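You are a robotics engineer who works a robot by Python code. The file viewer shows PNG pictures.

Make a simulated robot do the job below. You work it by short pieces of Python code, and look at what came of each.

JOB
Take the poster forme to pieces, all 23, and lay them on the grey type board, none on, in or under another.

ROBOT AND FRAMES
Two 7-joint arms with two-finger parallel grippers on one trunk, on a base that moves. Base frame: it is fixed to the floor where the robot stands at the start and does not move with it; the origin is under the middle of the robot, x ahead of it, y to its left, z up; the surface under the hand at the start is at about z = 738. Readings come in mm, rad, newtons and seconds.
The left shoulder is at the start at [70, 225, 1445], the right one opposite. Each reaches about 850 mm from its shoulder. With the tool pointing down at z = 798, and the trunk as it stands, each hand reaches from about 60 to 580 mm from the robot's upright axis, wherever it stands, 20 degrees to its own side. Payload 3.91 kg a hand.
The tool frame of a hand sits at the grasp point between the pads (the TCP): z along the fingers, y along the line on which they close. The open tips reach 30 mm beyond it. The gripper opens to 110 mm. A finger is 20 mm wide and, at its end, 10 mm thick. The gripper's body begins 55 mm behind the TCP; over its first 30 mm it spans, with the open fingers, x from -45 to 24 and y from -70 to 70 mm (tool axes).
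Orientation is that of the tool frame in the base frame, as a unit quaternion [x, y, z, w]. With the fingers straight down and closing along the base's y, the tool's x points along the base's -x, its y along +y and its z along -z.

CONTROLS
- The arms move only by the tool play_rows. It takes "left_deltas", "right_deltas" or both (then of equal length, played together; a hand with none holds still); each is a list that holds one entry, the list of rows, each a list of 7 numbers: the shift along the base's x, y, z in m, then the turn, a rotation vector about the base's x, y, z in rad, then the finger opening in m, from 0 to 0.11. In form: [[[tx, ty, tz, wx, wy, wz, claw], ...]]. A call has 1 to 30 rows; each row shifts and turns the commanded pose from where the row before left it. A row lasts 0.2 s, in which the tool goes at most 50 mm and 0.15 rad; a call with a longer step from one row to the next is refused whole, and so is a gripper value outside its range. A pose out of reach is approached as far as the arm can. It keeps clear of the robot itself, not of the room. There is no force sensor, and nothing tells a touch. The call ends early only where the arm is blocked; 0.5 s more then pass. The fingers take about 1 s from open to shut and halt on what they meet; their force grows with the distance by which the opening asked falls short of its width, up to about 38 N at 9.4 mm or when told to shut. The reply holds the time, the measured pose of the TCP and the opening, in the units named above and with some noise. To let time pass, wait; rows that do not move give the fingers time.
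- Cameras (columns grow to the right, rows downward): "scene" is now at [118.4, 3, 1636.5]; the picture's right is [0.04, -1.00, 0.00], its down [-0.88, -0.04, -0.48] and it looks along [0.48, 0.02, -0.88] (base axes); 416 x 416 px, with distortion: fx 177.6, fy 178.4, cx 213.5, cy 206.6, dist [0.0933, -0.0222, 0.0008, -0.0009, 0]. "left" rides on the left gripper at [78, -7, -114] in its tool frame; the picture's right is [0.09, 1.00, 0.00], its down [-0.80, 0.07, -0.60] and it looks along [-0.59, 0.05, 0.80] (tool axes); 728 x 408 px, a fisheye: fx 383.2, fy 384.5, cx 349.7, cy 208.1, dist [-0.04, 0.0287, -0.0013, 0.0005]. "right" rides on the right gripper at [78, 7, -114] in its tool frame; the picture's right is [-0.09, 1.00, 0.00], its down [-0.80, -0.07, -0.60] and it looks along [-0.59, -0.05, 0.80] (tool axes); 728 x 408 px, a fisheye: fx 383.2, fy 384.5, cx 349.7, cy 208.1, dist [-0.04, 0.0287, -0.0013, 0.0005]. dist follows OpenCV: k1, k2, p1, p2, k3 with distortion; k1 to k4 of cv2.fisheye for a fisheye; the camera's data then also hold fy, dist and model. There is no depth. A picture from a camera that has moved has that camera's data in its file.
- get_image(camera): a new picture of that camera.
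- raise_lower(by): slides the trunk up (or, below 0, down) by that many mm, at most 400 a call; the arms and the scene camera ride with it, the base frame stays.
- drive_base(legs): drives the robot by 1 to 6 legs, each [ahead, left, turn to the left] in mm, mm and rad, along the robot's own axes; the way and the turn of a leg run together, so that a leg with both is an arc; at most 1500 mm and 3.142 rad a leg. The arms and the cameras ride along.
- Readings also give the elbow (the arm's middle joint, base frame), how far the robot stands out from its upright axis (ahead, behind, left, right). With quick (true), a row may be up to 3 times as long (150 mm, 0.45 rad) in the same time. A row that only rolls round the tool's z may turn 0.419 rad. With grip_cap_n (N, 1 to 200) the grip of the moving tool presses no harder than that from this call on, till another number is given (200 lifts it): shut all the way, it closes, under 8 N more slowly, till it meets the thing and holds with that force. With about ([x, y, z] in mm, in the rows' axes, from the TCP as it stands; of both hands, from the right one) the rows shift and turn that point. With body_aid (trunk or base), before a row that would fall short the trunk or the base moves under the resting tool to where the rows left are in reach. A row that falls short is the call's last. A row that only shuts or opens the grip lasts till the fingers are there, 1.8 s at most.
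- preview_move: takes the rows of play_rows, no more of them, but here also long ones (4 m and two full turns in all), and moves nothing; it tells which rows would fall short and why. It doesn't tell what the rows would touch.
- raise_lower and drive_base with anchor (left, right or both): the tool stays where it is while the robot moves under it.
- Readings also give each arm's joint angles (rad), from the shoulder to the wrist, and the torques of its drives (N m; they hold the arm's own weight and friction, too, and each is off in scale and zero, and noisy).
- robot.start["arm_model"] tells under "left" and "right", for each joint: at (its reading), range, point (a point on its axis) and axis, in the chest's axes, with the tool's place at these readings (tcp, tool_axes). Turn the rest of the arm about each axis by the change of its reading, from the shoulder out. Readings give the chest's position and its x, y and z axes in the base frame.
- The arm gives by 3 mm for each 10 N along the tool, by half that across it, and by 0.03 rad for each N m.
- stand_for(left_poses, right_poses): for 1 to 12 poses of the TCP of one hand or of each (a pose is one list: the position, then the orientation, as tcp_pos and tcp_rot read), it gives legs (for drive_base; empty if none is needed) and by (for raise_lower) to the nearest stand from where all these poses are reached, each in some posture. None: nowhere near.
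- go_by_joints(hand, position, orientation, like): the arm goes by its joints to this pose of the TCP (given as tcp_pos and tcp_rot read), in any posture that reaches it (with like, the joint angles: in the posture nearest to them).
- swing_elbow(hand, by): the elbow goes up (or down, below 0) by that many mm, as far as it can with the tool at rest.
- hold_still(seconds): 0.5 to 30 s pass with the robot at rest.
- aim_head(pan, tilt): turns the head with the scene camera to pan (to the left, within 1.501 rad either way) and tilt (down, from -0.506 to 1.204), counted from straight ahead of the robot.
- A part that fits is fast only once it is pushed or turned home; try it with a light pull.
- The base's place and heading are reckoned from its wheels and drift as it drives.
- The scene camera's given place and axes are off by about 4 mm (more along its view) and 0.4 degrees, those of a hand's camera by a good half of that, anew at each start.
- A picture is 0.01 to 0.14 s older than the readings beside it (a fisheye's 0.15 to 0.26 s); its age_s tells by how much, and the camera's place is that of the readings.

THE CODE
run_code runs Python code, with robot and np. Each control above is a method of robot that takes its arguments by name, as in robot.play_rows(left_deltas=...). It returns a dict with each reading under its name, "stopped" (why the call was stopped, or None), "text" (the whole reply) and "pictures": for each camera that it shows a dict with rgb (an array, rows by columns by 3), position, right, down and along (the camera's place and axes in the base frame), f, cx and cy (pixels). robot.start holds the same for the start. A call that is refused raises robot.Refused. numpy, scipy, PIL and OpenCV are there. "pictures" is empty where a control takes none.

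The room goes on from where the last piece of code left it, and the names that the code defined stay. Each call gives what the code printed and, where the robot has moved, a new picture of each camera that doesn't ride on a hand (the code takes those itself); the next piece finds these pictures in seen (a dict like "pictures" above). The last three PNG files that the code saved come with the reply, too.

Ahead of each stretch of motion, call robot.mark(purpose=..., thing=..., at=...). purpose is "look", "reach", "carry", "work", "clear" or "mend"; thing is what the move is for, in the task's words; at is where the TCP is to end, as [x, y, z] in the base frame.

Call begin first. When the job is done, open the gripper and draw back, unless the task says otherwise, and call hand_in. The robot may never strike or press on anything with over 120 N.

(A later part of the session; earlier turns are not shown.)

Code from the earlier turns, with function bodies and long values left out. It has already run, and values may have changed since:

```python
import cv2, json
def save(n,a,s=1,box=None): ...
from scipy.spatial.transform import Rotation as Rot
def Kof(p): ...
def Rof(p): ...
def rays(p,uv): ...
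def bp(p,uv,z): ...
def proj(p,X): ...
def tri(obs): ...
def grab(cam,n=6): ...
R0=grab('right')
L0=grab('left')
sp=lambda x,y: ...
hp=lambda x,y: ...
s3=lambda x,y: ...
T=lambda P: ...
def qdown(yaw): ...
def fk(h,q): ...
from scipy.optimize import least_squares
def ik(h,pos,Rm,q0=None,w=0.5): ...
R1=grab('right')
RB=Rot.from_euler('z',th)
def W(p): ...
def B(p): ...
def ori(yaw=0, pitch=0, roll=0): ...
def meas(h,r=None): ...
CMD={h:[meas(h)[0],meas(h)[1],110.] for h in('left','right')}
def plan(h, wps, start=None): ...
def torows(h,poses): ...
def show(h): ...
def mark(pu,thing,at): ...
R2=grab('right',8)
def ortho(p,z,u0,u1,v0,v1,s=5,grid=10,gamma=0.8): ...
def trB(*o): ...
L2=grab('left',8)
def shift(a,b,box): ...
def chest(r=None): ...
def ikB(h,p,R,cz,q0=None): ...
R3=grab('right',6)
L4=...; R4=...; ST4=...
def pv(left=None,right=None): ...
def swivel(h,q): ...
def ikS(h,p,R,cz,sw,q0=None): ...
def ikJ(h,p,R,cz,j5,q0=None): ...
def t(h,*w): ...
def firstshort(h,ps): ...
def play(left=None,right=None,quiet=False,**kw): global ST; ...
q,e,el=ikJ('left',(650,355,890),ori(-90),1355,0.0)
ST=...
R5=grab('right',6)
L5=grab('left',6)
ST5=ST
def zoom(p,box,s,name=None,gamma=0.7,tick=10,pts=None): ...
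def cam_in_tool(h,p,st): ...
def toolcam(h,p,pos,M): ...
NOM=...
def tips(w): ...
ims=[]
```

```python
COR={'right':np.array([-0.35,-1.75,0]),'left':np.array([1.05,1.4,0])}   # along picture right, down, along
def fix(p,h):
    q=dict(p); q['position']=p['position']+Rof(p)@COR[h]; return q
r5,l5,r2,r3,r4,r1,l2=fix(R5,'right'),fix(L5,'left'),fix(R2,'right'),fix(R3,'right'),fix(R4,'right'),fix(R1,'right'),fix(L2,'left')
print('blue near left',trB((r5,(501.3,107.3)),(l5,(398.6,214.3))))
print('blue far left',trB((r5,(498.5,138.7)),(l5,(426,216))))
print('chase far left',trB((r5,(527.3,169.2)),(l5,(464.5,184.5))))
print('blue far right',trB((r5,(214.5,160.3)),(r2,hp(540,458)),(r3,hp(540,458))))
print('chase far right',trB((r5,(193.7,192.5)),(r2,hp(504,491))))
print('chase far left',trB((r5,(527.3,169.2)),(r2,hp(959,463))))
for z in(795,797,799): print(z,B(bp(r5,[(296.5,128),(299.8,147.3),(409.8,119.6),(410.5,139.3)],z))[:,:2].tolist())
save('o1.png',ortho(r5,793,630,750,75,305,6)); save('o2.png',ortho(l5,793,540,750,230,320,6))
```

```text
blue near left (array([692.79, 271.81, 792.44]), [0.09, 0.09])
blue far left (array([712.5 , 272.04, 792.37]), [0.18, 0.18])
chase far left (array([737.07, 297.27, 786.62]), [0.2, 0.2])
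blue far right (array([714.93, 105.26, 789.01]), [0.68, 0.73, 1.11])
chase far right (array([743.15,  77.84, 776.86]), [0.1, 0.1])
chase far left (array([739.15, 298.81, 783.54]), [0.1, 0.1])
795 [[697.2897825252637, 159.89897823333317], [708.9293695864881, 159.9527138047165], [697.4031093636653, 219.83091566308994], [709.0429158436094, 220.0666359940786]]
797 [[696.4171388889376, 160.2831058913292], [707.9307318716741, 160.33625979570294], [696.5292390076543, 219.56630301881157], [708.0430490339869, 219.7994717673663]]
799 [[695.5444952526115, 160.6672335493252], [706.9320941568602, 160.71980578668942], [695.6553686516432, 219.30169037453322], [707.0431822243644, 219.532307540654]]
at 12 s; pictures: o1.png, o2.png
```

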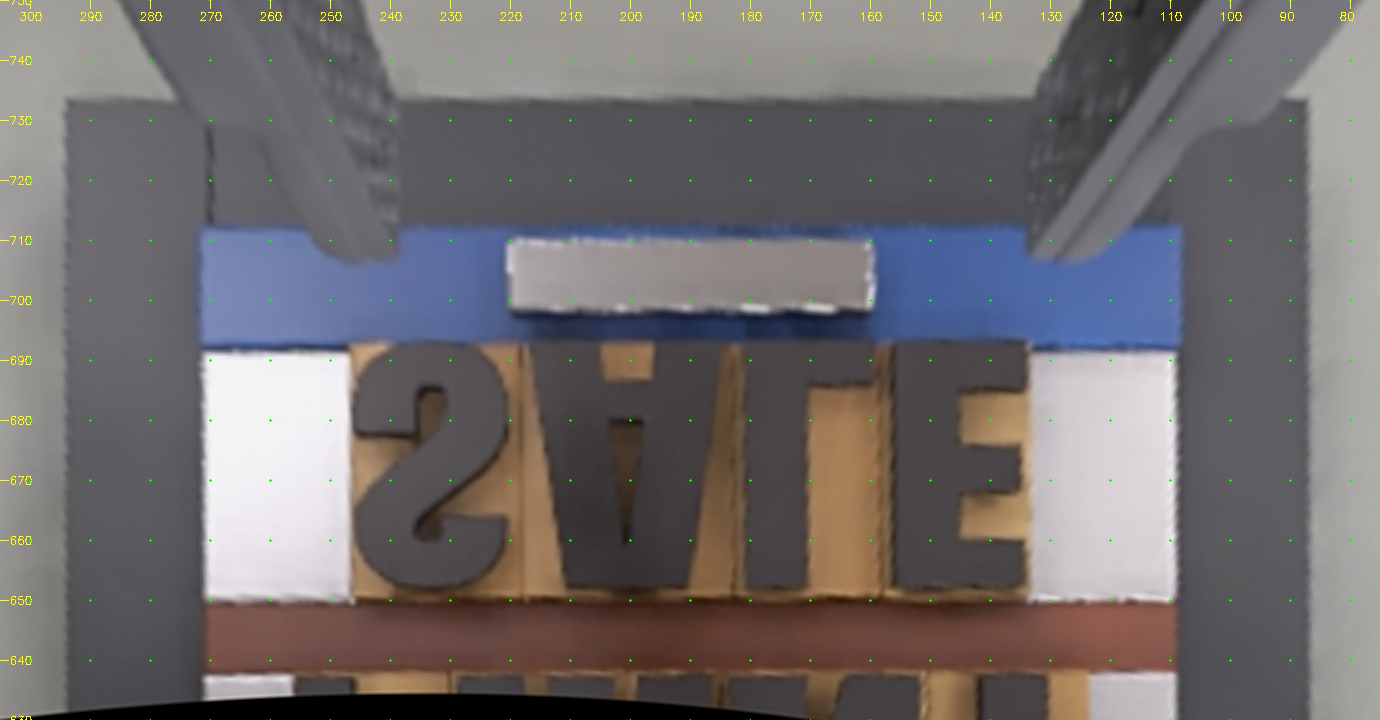

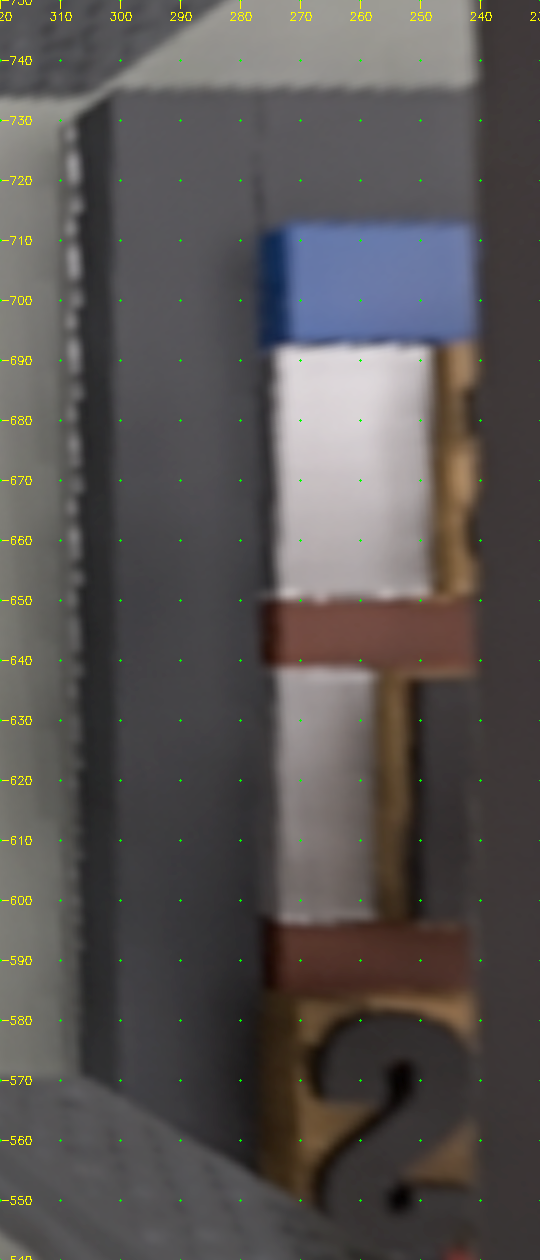

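```python
OFF={'right':np.array([77.62,7.05,-113.9]),'left':np.array([77.62,-7.05,-113.9])}
def tcp_cam(p,h):   # TCP and tool axes that go with this (uncorrected) picture
    Rt=Rof(p)@NOM[h][1].T; return B(p['position']-Rt@OFF[h]),Rot.from_matrix(Rt)
c,_=tcp_cam(R5,'right'); print(c,meas('right')[0],CMD['right'][0])
d=np.array([705,190,823.0])-np.array([c[0],c[1],(c[2]+868.25*2)/3]); print(d)
g=CMD['right'][0]+d
mark('reach','blue stick of the forme',g)
play(right=plan('right',[(g+[0,0,10],ori(),70,20),(g+[0,0,3],None,70,7),(g,None,70,3)]))
R6=grab('right',6); print(tcp_cam(R6,'right')[0]); ST6=ST
zoom(R6,(200,70,500,230),5,'r.png'); save('o1.png',ortho(fix(R6,'right'),792.4,640,750,95,285,7))
```

```text
[695.43 188.72 866.69] [695.61 188.42 868.  ] [695. 187. 868.]
[  9.57   1.28 -44.73]
right t 13.3 pos [705.7  189.27 823.3 ] err [1.12 0.99 0.03] rot err [-0.03  0.23  0.35] grip 69.8 elbow [ 401.   40. 1142.] chest z 1355.1 
[705.58 189.3  823.81]
at 13 s; pictures: scene, r.png, o1.png
```

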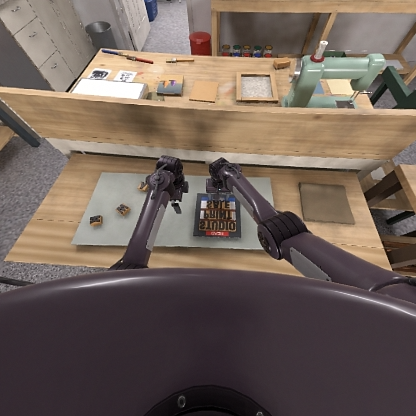

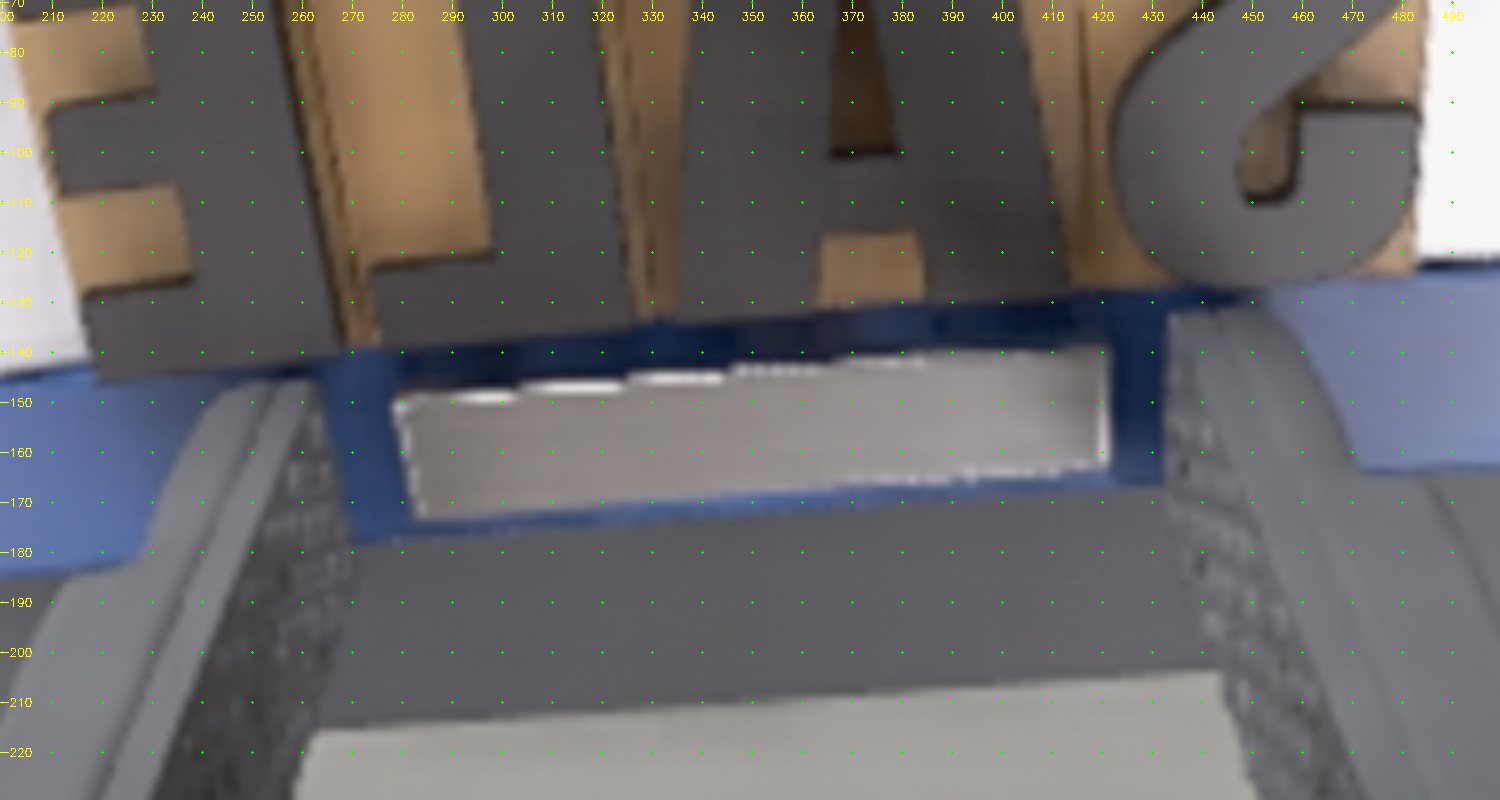

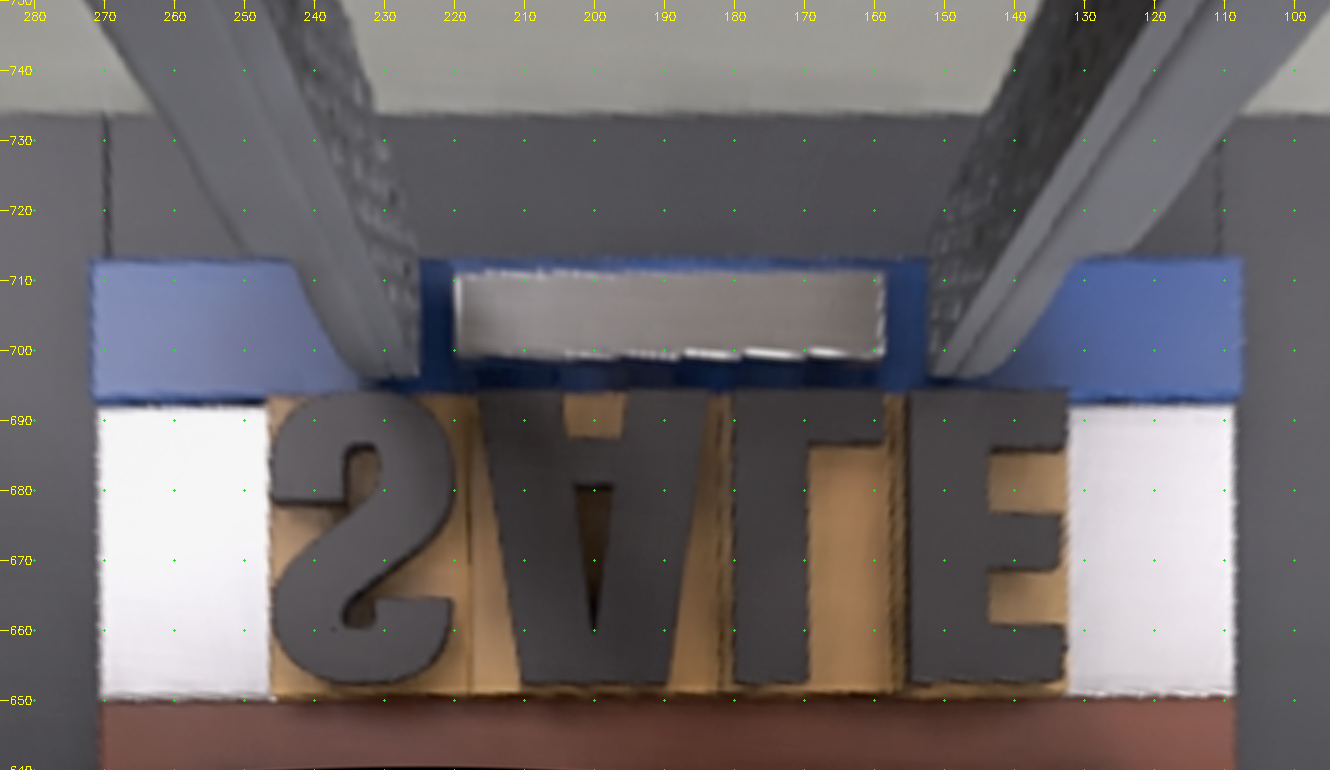

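```python
def relmove(pa,pb,h,z,box,mask=None):
    # camera shift between two pictures of one hand, from a flat patch at height z
    u0,u1,v0,v1=box; us,vs=np.meshgrid(np.arange(u0,u1,.5),np.arange(v0,v1,.5)); X=W(np.c_[us.ravel(),vs.ravel(),np.full(us.size,z)])
    g=lambda p:cv2.GaussianBlur(cv2.cvtColor(p['rgb'],cv2.COLOR_RGB2GRAY).astype(np.float32),(0,0),1.0)
    from scipy.ndimage import map_coordinates as mc
    a=fix(pa,h); uv=proj(a,X); Ia=mc(g(pa),[uv[:,1],uv[:,0]],order=1); gb=g(pb); b=fix(pb,h)
    def f(x):
        q=dict(b); q['position']=b['position']+W(x[:3]); uv=proj(q,X); return mc(gb,[uv[:,1],uv[:,0]],order=1)*(1+x[3])+x[4]-Ia
    s=least_squares(f,np.zeros(5),loss='soft_l1',f_scale=5,diff_step=None,x_scale=[1,1,1,.05,5],jac=lambda x:np.array([(f(x+e)-f(x-e))/(2*e.sum()) for e in np.diag([.1,.1,.1,.01,1])]).T)
    return B(b['position']-a['position'])+s.x[:3], np.sqrt(np.mean(s.fun**2))
g=CMD['right'][0]+[0,0.4,-2]
play(right=plan('right',[(g,None,70,1.1)]))
R7=grab('right',6); print(tcp_cam(R7,'right')[0], relmove(R6,R7,'right',795,(655,690,112,268)))
print(ST6['right_joint torques'],ST['right_joint torques'])
```

```text
right t 14.0 pos [705.79 189.29 823.3 ] err [1.22 0.61 2.03] rot err [-0.01  0.11  0.35] grip 69.7 elbow [ 403.   38. 1139.] chest z 1356.2 
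[705.67 189.33 823.75] (array([-0.3 , -0.05, -0.81]), np.float64(2.108598686687788))
[23.54, -5.43, 0.63, 6.33, 0.05, 0.07, -0.03] [19.48, -4.05, 0.21, 5.59, 0.2, 0.68, 0.12]
at 14 s; pictures: scene
```

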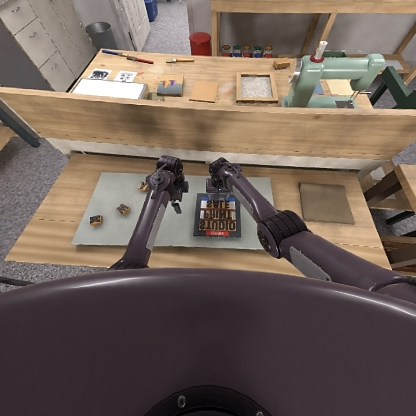

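```python
g=CMD['right'][0]+[0,0,0.6]
play(right=plan('right',[(g,None,63,5),(None,None,50,5),(None,None,50,5)]))
R8=grab('right',6); print(relmove(R7,R8,'right',795,(655,690,112,268)),ST['right_joint torques'])
zoom(R8,(200,70,500,230),5,'r.png')
```

```text
right t 15.4 pos [706.59 188.57 823.7 ] err [ 2.02 -0.12  1.83] rot err [0.   0.   0.35] grip 59.3 elbow [ 406.   37. 1142.] chest z 1355.4 
(array([ 0.39,  0.43, -0.15]), np.float64(3.975201507493539)) [20.01, -3.96, 0.54, 5.73, 0.25, 0.41, 0.19]
at 15 s; pictures: scene, r.png
```

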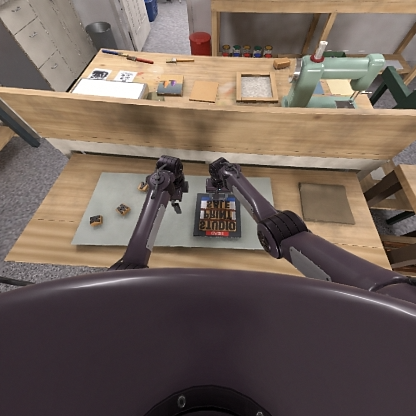

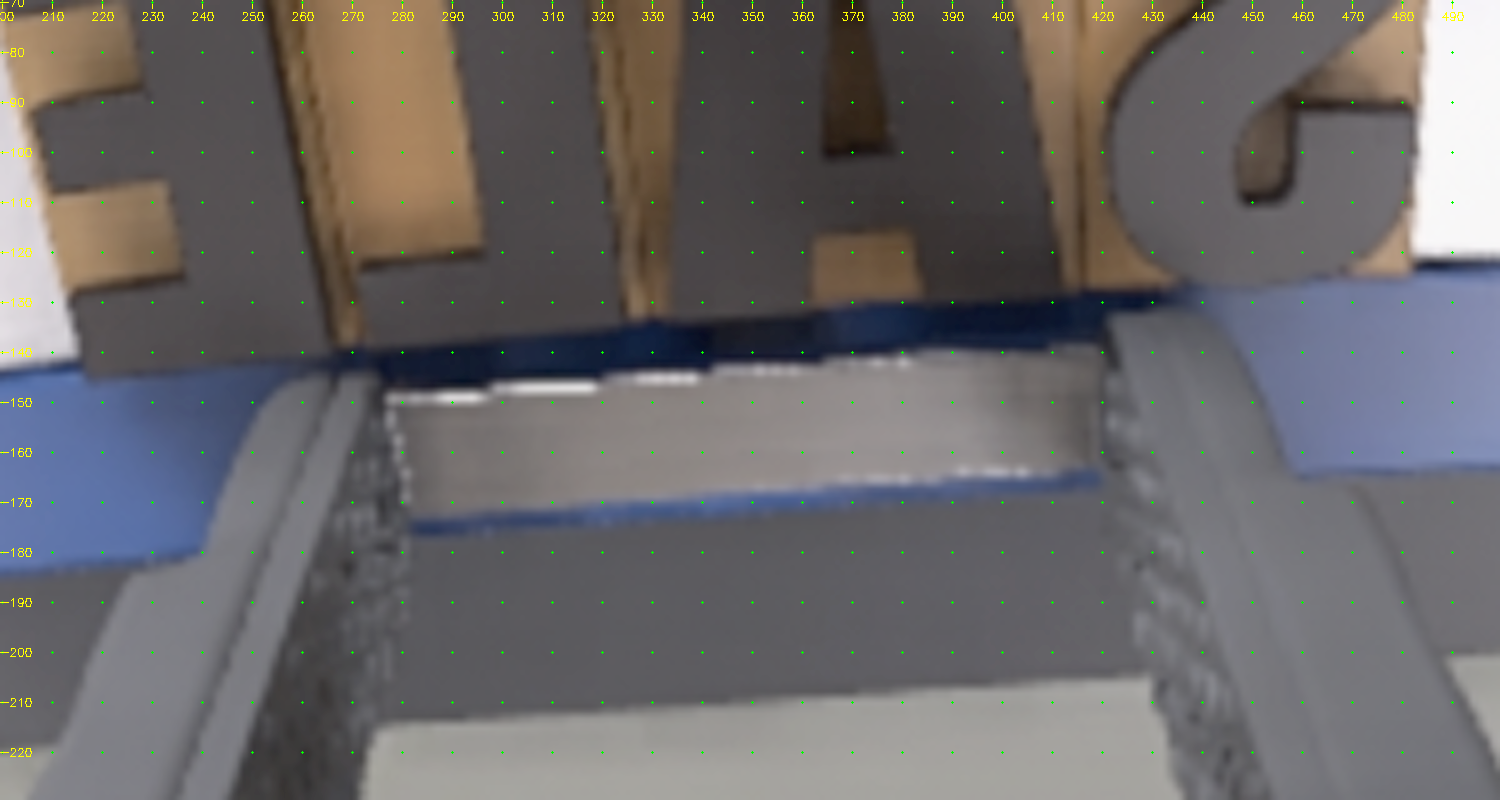

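```python
g=CMD['right'][0]+[0,0,10]
mark('work','blue stick of the forme',g)
play(right=plan('right',[(g,None,50,2.5)]))
R9=grab('right',6); L9=grab('left',4); print(ST['right_joint torques'])
zoom(R9,(120,20,580,260),3,'r.png'); zoom(L9,(185,150,485,260),5,'l.png')
```

```text
right t 16.7 pos [704.51 189.49 829.7 ] err [-0.06  0.81 -2.17] rot err [0.23 0.03 0.23] grip 59.3 elbow [ 397.   36. 1135.] chest z 1355.6 
[24.24, -4.75, 0.25, 6.97, 0.22, -0.59, 0.06]
at 17 s; pictures: scene, r.png, l.png
```

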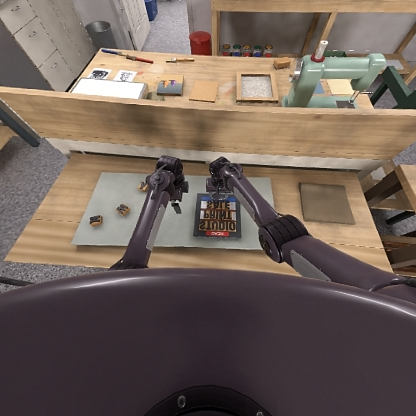

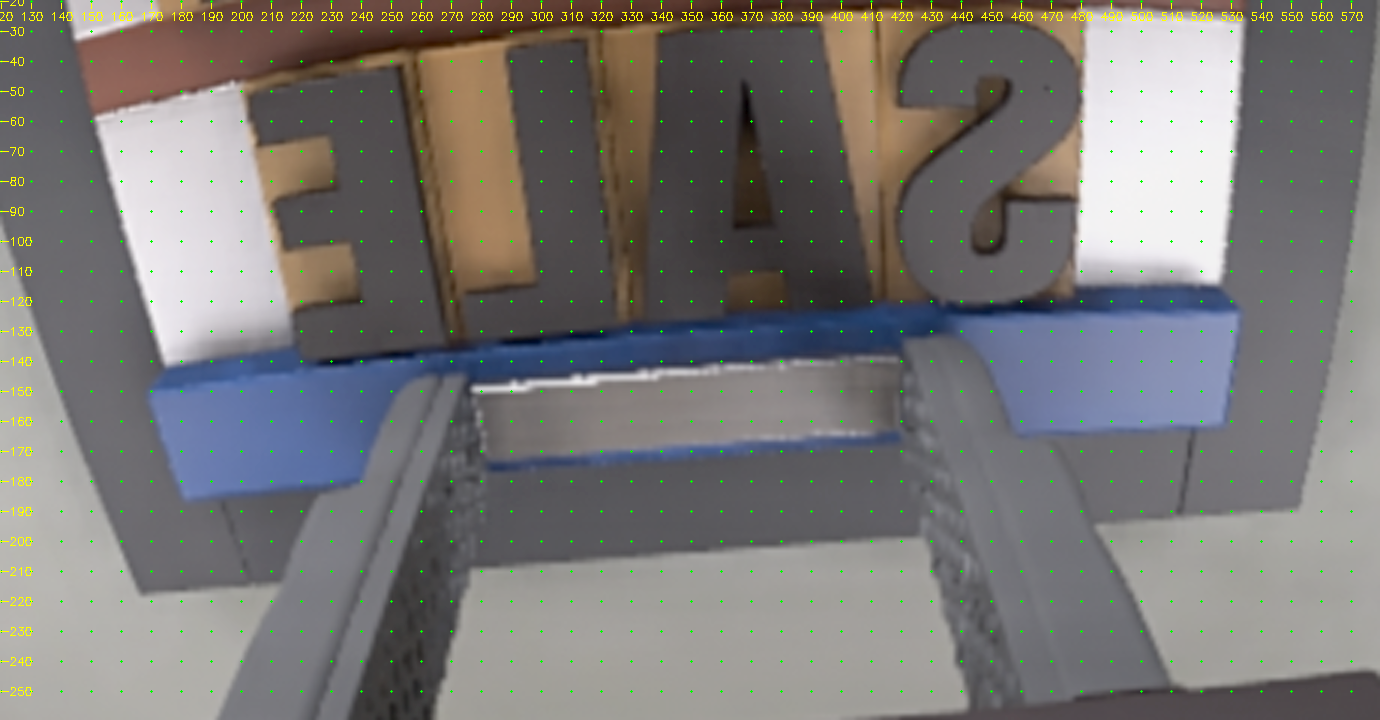

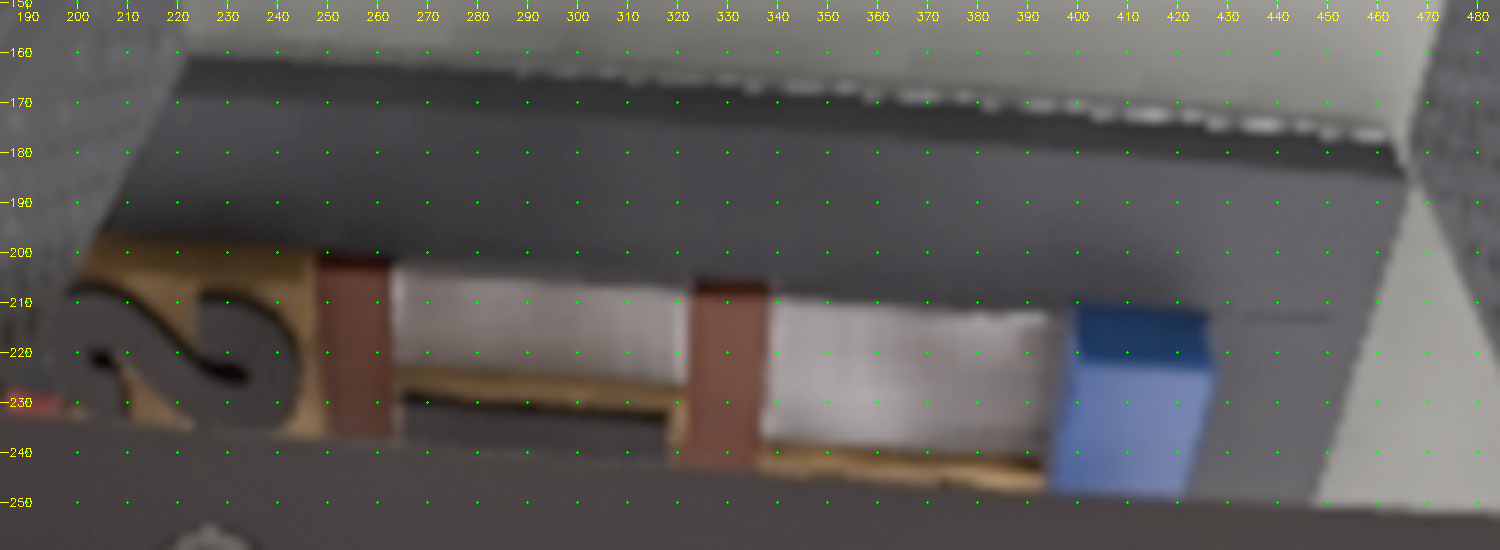

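```python
g=CMD['right'][0].copy()
mark('carry','blue stick of the forme',g+[0,0,30])
play(right=plan('right',[(g+[0,0,14],None,50,3.5),(g+[0,-2,30],None,50,8)]))
R10=grab('right',6); L10=grab('left',4); print(ST['right_joint torques'])
save('r.png',R10['rgb'][::-1,::-1],2); zoom(L10,(185,150,485,260),5,'l.png')
```

```text
right t 18.4 pos [705.3  185.46 861.6 ] err [ 0.73 -1.22 -0.27] rot err [-0.13  0.1   0.12] grip 59.3 elbow [ 388.   30. 1123.] chest z 1356.2 
[23.83, -5.98, 0.26, 8.22, -0.1, -0.05, 0.05]
at 18 s; pictures: scene, r.png, l.png
```

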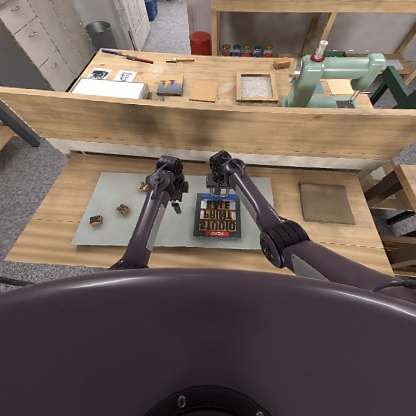

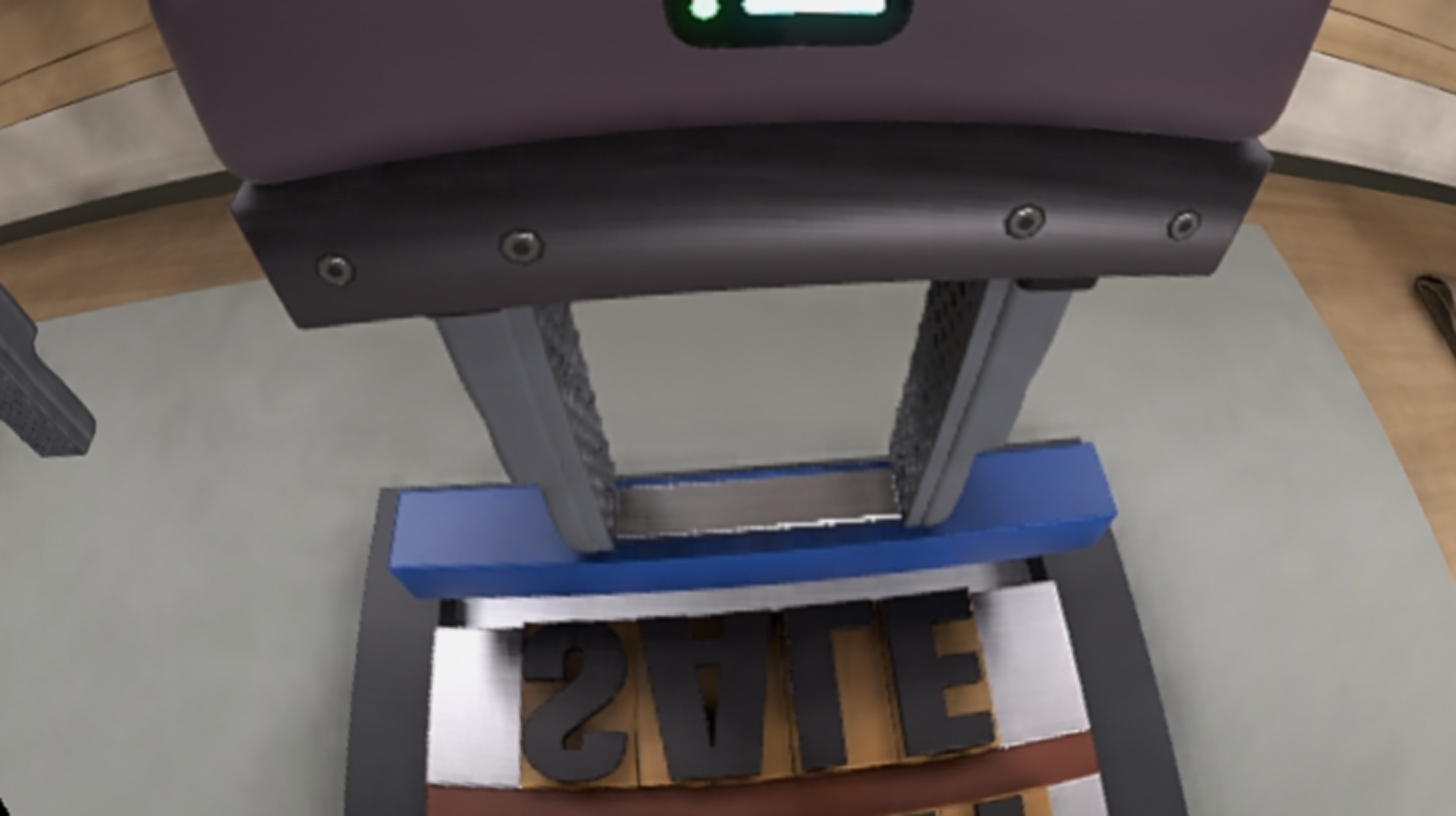

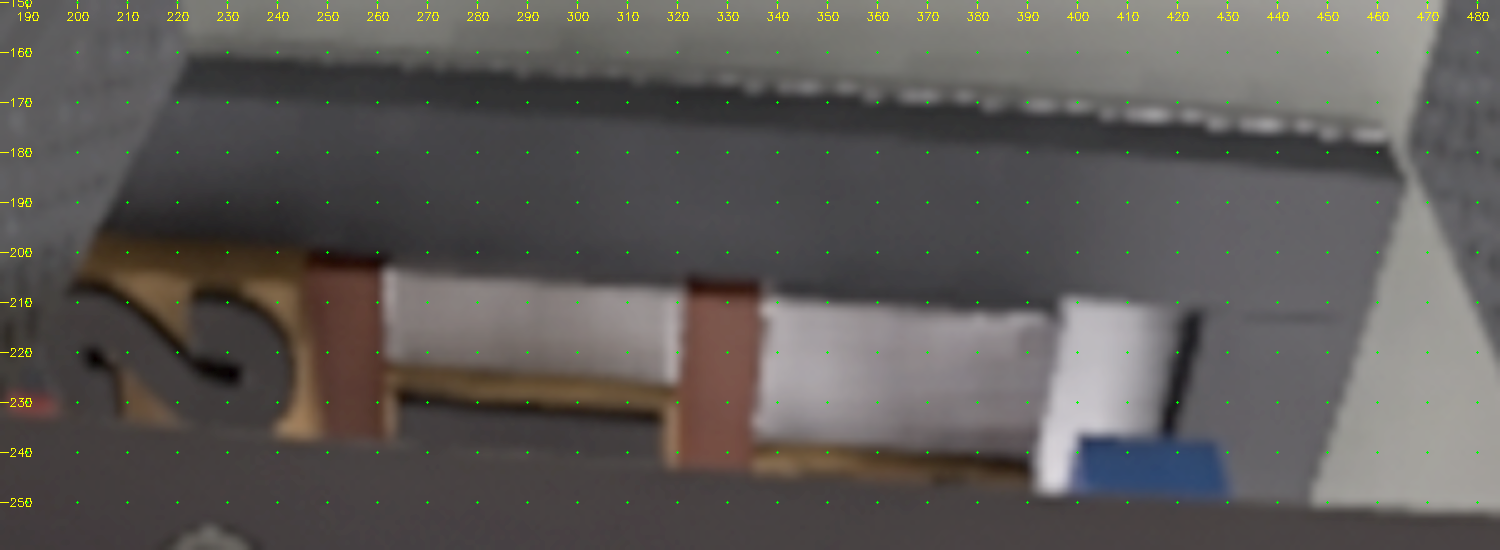

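```python
r10=fix(R10,'right'); c,_=tcp_cam(R10,'right'); print(c)
zoom(R10,(160,90,280,200),8,'r.png')
fl=lambda x,y:hp(1455-x,815-y)
print('edge',B(bp(r10,[fl(1262,228),fl(1330,332),fl(1400,465),fl(1450,585)],773)))
print('edge',B(bp(r2,[hp(72,22),hp(110,160),hp(200,400),hp(255,500)],773)))
print('edge far',B(bp(r10,[fl(1255,225),fl(250,283),fl(60,318)],773)))
print('near edge',B(bp(l5,[fl(1200,430),fl(1240,620),fl(1265,800)],773)))
def bpu(p,uv,u):
    d=B(rays(p,uv)); o=B(p['position']); return o+d*((u-o[0])/d[:,0])[:,None]
def bpv(p,uv,v):
    d=B(rays(p,uv)); o=B(p['position']); return o+d*((v-o[1])/d[:,1])[:,None]
top=B(bp(r10,[fl(391,567),fl(1117,514)],c[2]-30)); print(top)
print(bpu(r10,[fl(414,597)],top[0,0]),bpu(r10,[fl(1098,545)],top[1,0]))
print('chase side',bpv(l5,[(320,163.6),(320,174.3),(420,170.8),(420,181)],297.3))
```

```text
[704.46 187.72 860.68]
edge [[855.46 -78.04 773.  ]
 [787.33 -79.02 773.  ]
 [716.53 -77.84 773.  ]
 [661.77 -75.71 773.  ]]
edge [[472.14 -78.17 773.  ]
 [540.58 -79.54 773.  ]
 [675.63 -83.32 773.  ]
 [745.78 -80.1  773.  ]]
edge far [[857.47 -74.35 773.  ]
 [857.25 404.54 773.  ]
 [857.93 547.24 773.  ]]
near edge [[472.16 260.23 773.  ]
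 [473.45 344.9  773.  ]
 [472.89 412.9  773.  ]]
[[691.86 268.62 830.68]
 [690.99 106.08 830.68]]
[[691.86 270.17 813.41]] [[690.99 104.09 814.06]]
chase side [[635.25 297.3  774.26]
 [636.24 297.3  788.44]
 [706.28 297.3  773.26]
 [704.14 297.3  787.15]]
at 18 s; pictures: r.png
```

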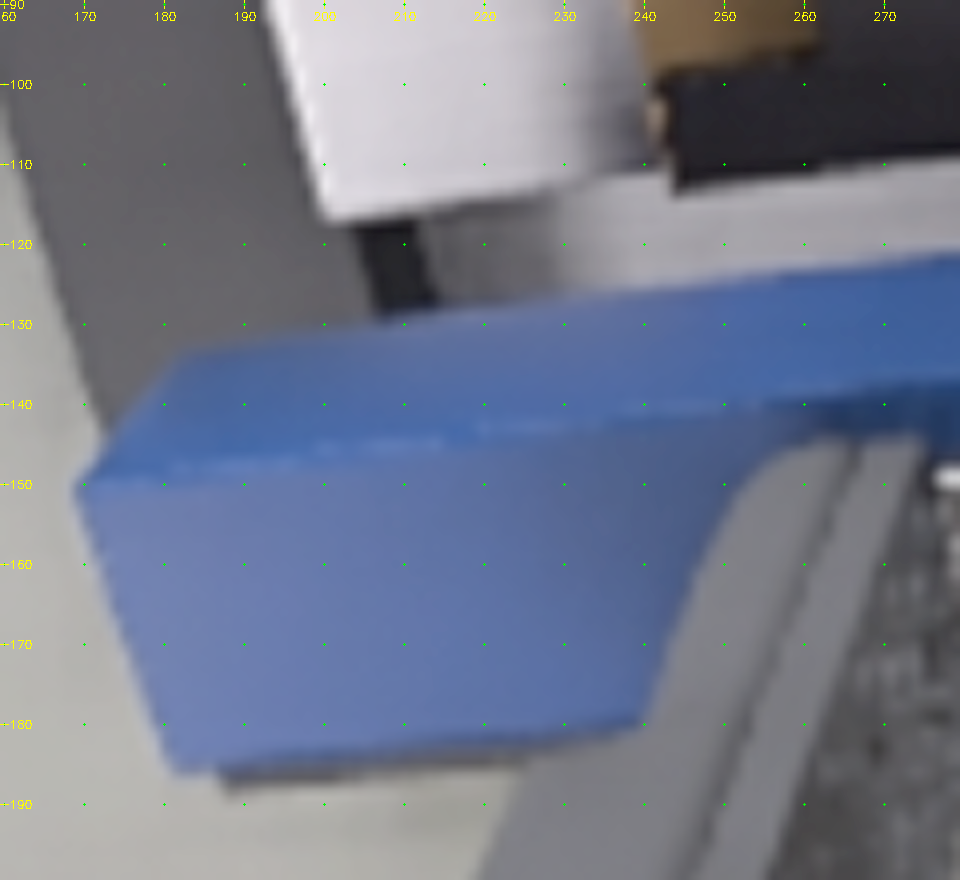

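```python
g=np.array([650,-50,820.5]); mark('carry','blue stick of the forme',g)
play(right=plan('right',[((680,90,864),ori(35),50,25),((652,-42,852),ori(88),50,25),(g+[0,0,12],ori(90),50,20),(g+[0,0,4],None,50,8),(g,None,50,2)]))
R11=grab('right',6); print(ST['right_joint torques'],ST['right_joint angles'],tcp_cam(R11,'right')[0])
save('r.png',R11['rgb'][::-1,::-1],2)
```

```text
right t 22.6 pos [649.11 -47.87 819.2 ] err [-0.89  2.13 -1.3 ] rot err [-0.13  0.39 -0.07] grip 59.3 elbow [ 339. -111. 1097.] chest z 1354.9 
[21.72, 3.34, 1.74, 7.3, -0.07, -0.09, 0.04] [0.412, 0.264, -0.171, 1.04, -1.134, -1.232, -0.4] [649.51 -48.92 821.41]
at 23 s; pictures: scene, r.png
```

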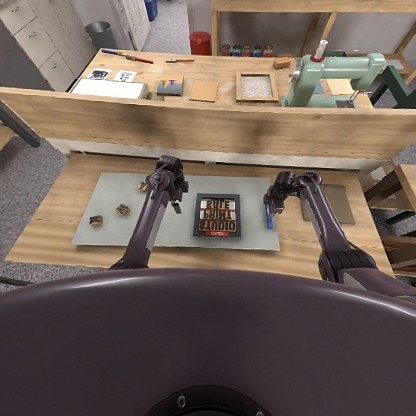

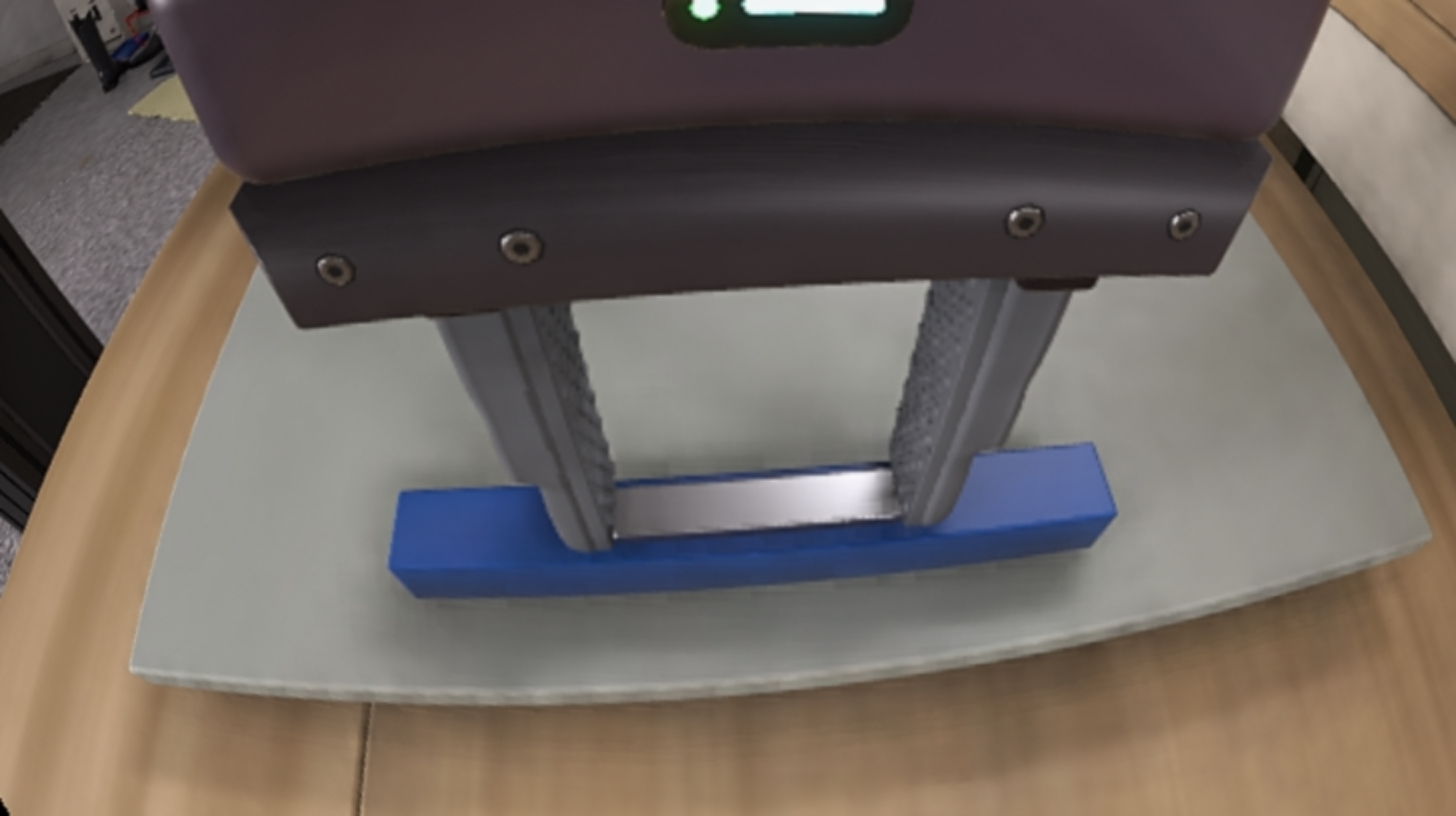

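```python
r11=fix(R11,'right')
for z in(771,773): print(z,B(bp(r11,[fl(131,667),fl(1430,537)],z)).tolist())
tq=ST['right_joint torques']
play(right=plan('right',[(CMD['right'][0]+[0,0,-1.5],None,50,1.5)]))
R12=grab('right',6); print(tq,ST['right_joint torques'],tcp_cam(R12,'right')[0])
print(relmove(R11,R12,'right',773,(460,485,-90,-40)),relmove(R11,R12,'right',773,(845,870,-90,-40)))
for p in(R11,R12):
    pass
```

```text
771 [[472.4191439256923, -83.399806951338, 770.9999999999999], [860.5984582470297, -82.12627609419745, 770.9999999999999]]
773 [[474.5136808070184, -83.94273814825416, 772.9999999999999], [857.9434757558856, -82.68478941837871, 772.9999999999999]]
right t 23.3 pos [649.4  -48.21 818.9 ] err [-0.6   1.79 -0.1 ] rot err [-0.13  0.39 -0.16] grip 59.3 elbow [ 339. -111. 1097.] chest z 1355.0 
[21.72, 3.34, 1.74, 7.3, -0.07, -0.09, 0.04] [20.99, 3.45, 1.51, 6.52, 0.05, 0.05, -0.05] [649.77 -49.28 821.04]
(array([-3.25,  1.88, -3.21]), np.float64(1.0680920944700396)) (array([-0.35,  0.85,  0.29]), np.float64(1.6508210508060395))
at 23 s; pictures: scene
```

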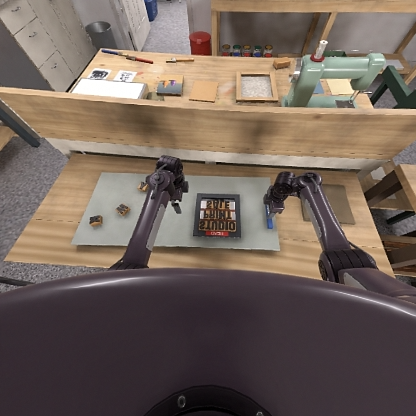

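```python
YAW={'right':90,'left':-90}
def smooth(h,pts,claws=None,step=40,ends=(8,8),R=None,start=None):
    # flowing path through corner-rounded points; slow at both ends
    p0,R0_,c0=start or CMD[h]; P=[np.array(p0,float)]+[np.array(p,float) for p in pts]
    for _ in range(3):
        Q=[P[0]]
        for i in range(1,len(P)-1):
            a,b,c=P[i-1],P[i],P[i+1]; la,lc=np.linalg.norm(a-b),np.linalg.norm(c-b); r=min(la*.3,lc*.3,15)
            Q+=[b+(a-b)*r/max(la,1e-9),b+(c-b)*r/max(lc,1e-9)]
        P=Q+[P[-1]]
    P=np.array(P); s=np.r_[0,np.cumsum(np.linalg.norm(np.diff(P,axis=0),axis=1))]; L=s[-1]
    ss=[];x=0
    while x<L:
        x+=min(step,ends[0]+.6*x,max(ends[1],(ends[1]+.6*(L-x))/1.6)); ss.append(x)
    ss=np.array(ss)*L/ss[-1]; c1=c0 if claws is None else claws; R=R0_ if R is None else R; rv=(R*R0_.inv()).as_rotvec()
    out=[]
    for i,x in enumerate(ss):
        f=np.clip((x/L-.2)/.55,0,1)
        out.append((np.array([np.interp(x,s,P[:,k]) for k in range(3)]),Rot.from_rotvec(rv*f)*R0_,c0 if x/L<.25 else c1))
    return out
def grip(h,w,**kw): return play(**{h:plan(h,[(None,None,w,5)])},quiet=True,**kw)
def hover(h,u,v,w,thing,z=832,yaw=None,zt=846):
    p=CMD[h][0]; g=np.array([u,v,z],float); mark('reach',thing,g)
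    play(**{h:smooth(h,[(p[0],p[1],max(zt,p[2])),(u,v,zt),g],w,R=ori(YAW[h] if yaw is None else yaw),ends=(9,5))})
def view(h,z=795,name='o1.png',du=62,dv=(-45,45),s=11,n=5):
    # top view with the fingers' footprints at their present u,v
    p=grab(h,n); c,Rt=tcp_cam(p,h); w=ST[h+'_gripper_width']; u0,u1,v0,v1=c[0]-du,c[0]+du,c[1]+dv[0],c[1]+dv[1]
    im=ortho(fix(p,h),z,u0,u1,v0,v1,s,grid=0,gamma=.7)
    px=lambda u,v:(int(round((v1-v)*s-.5)),int(round((u1-u)*s-.5)))
    Rm=(RB.inv()*Rt).as_matrix()
    for sg in(-1,1):
        q=[c+Rm@np.array([x,sg*(w/2+y),30]) for x,y in((10,.3),(-10,.3),(-10,10.3),(10,10.3))]
        cv2.polylines(im,[np.array([px(a[0],a[1]) for a in q])],True,(255,0,0),1)
    for d in range(-(du//5)*5,du,5):
        x,y=px(c[0]+d,v1); cv2.line(im,(0,y),(14,y),(255,255,0),1); cv2.putText(im,str(d),(16,y+4),0,.4,(255,255,0),1)
        for e in range(-(-dv[0]//5)*5,dv[1],5): cv2.circle(im,px(c[0]+d,c[1]+e),1,(0,255,0),-1)
    for e in range(-(-dv[0]//5)*5,dv[1],5):
        x,y=px(u1,c[1]+e); cv2.putText(im,str(e),(x-8,14),0,.4,(255,255,0),1)
    save(name,im); print('tcp by camera',c,'reading',meas(h)[0],'cmd',CMD[h][0],'w',w); return p
mark('clear','blue stick of the forme',CMD['right'][0]+[0,0,25]); grip('right',66)
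hover('right',671.3,143,43.7,'letter E')
PV=view('right'); save('r.png',PV['rgb'][::-1,::-1],2)
```

```text
right t 27.3 pos [672.94 143.87 833.1 ] err [1.64 0.87 1.1 ] rot err [-0.18  0.14  0.25] grip 43.2 elbow [ 387.  -20. 1114.] chest z 1355.3 
tcp by camera [673.15 143.09 832.4 ] reading [672.94 143.87 833.1 ] cmd [671.3 143.  832. ] w 43.2
at 27 s; pictures: scene, o1.png, r.png
```

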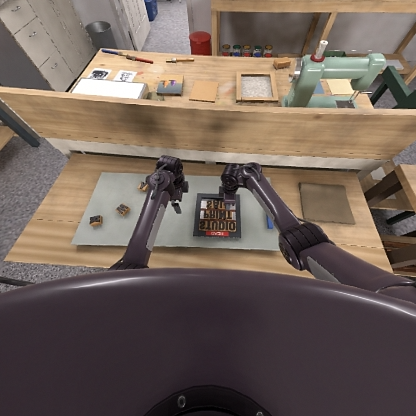

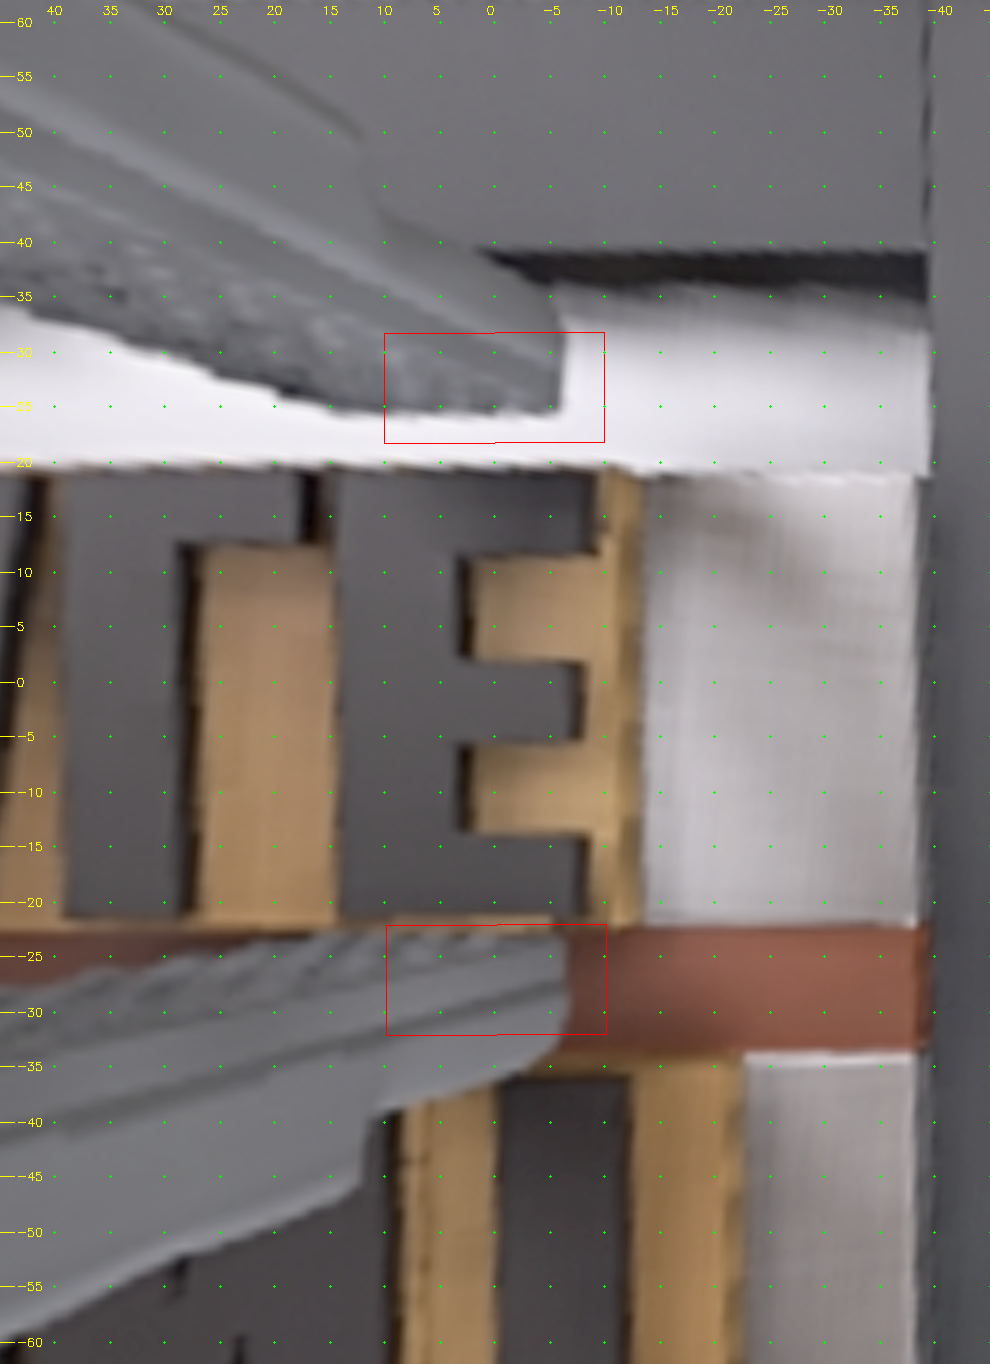

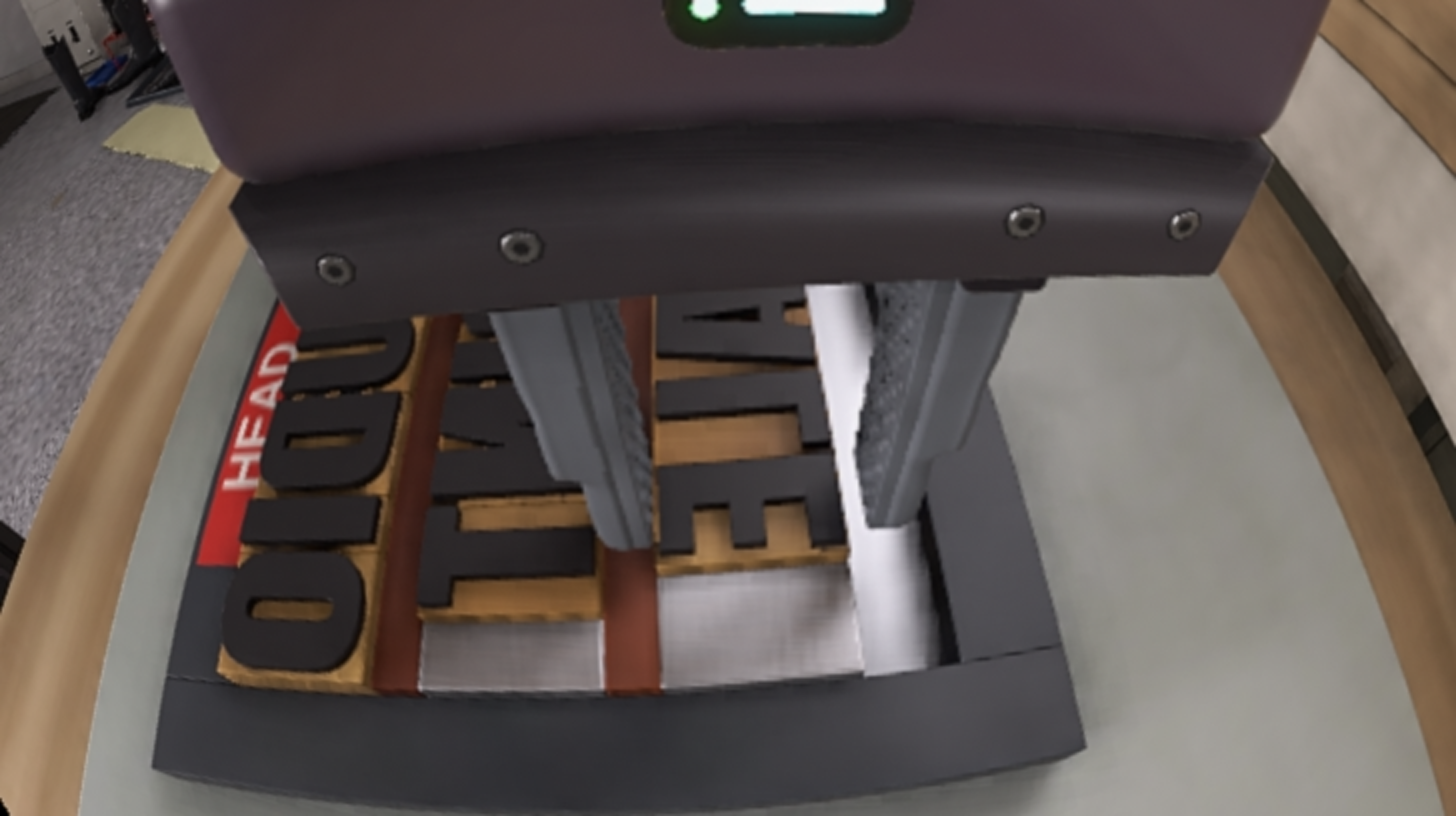

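```python
def descend(h,du,dv,z,thing):
    p=CMD[h][0]; g=np.array([p[0]+du,p[1]+dv,z]); mark('reach',thing,g)
    play(**{h:plan(h,[((g[0],g[1],p[2]-2),None,None,4),(g+[0,0,4],None,None,3),(g,None,None,2)])}); print('torques',ST[h+'_joint torques'])
print(ST['right_joint torques'])
descend('right',-1.7,0,821.0,'letter E')
PV2=view('right'); print(relmove(PV,PV2,'right',795,(545,632,108,135)))
```

```text
[22.69, -3.09, 1.38, 7.21, -0.21, -0.09, 0.05]
right t 28.5 pos [672.58 142.44 824.7 ] err [ 2.98 -0.56  3.7 ] rot err [-0.12 -0.34  0.  ] grip 43.0 elbow [ 387.  -19. 1116.] chest z 1356.6 
torques [15.28, -2.91, 0.51, 4.4, -0.35, 0.34, -0.11]
tcp by camera [670.69 143.88 825.82] reading [672.58 142.44 824.7 ] cmd [669.6 143.  821. ] w 43.0
(array([-2.92, -1.17, -6.65]), np.float64(3.6137188341865505))
at 29 s; pictures: scene, o1.png
```

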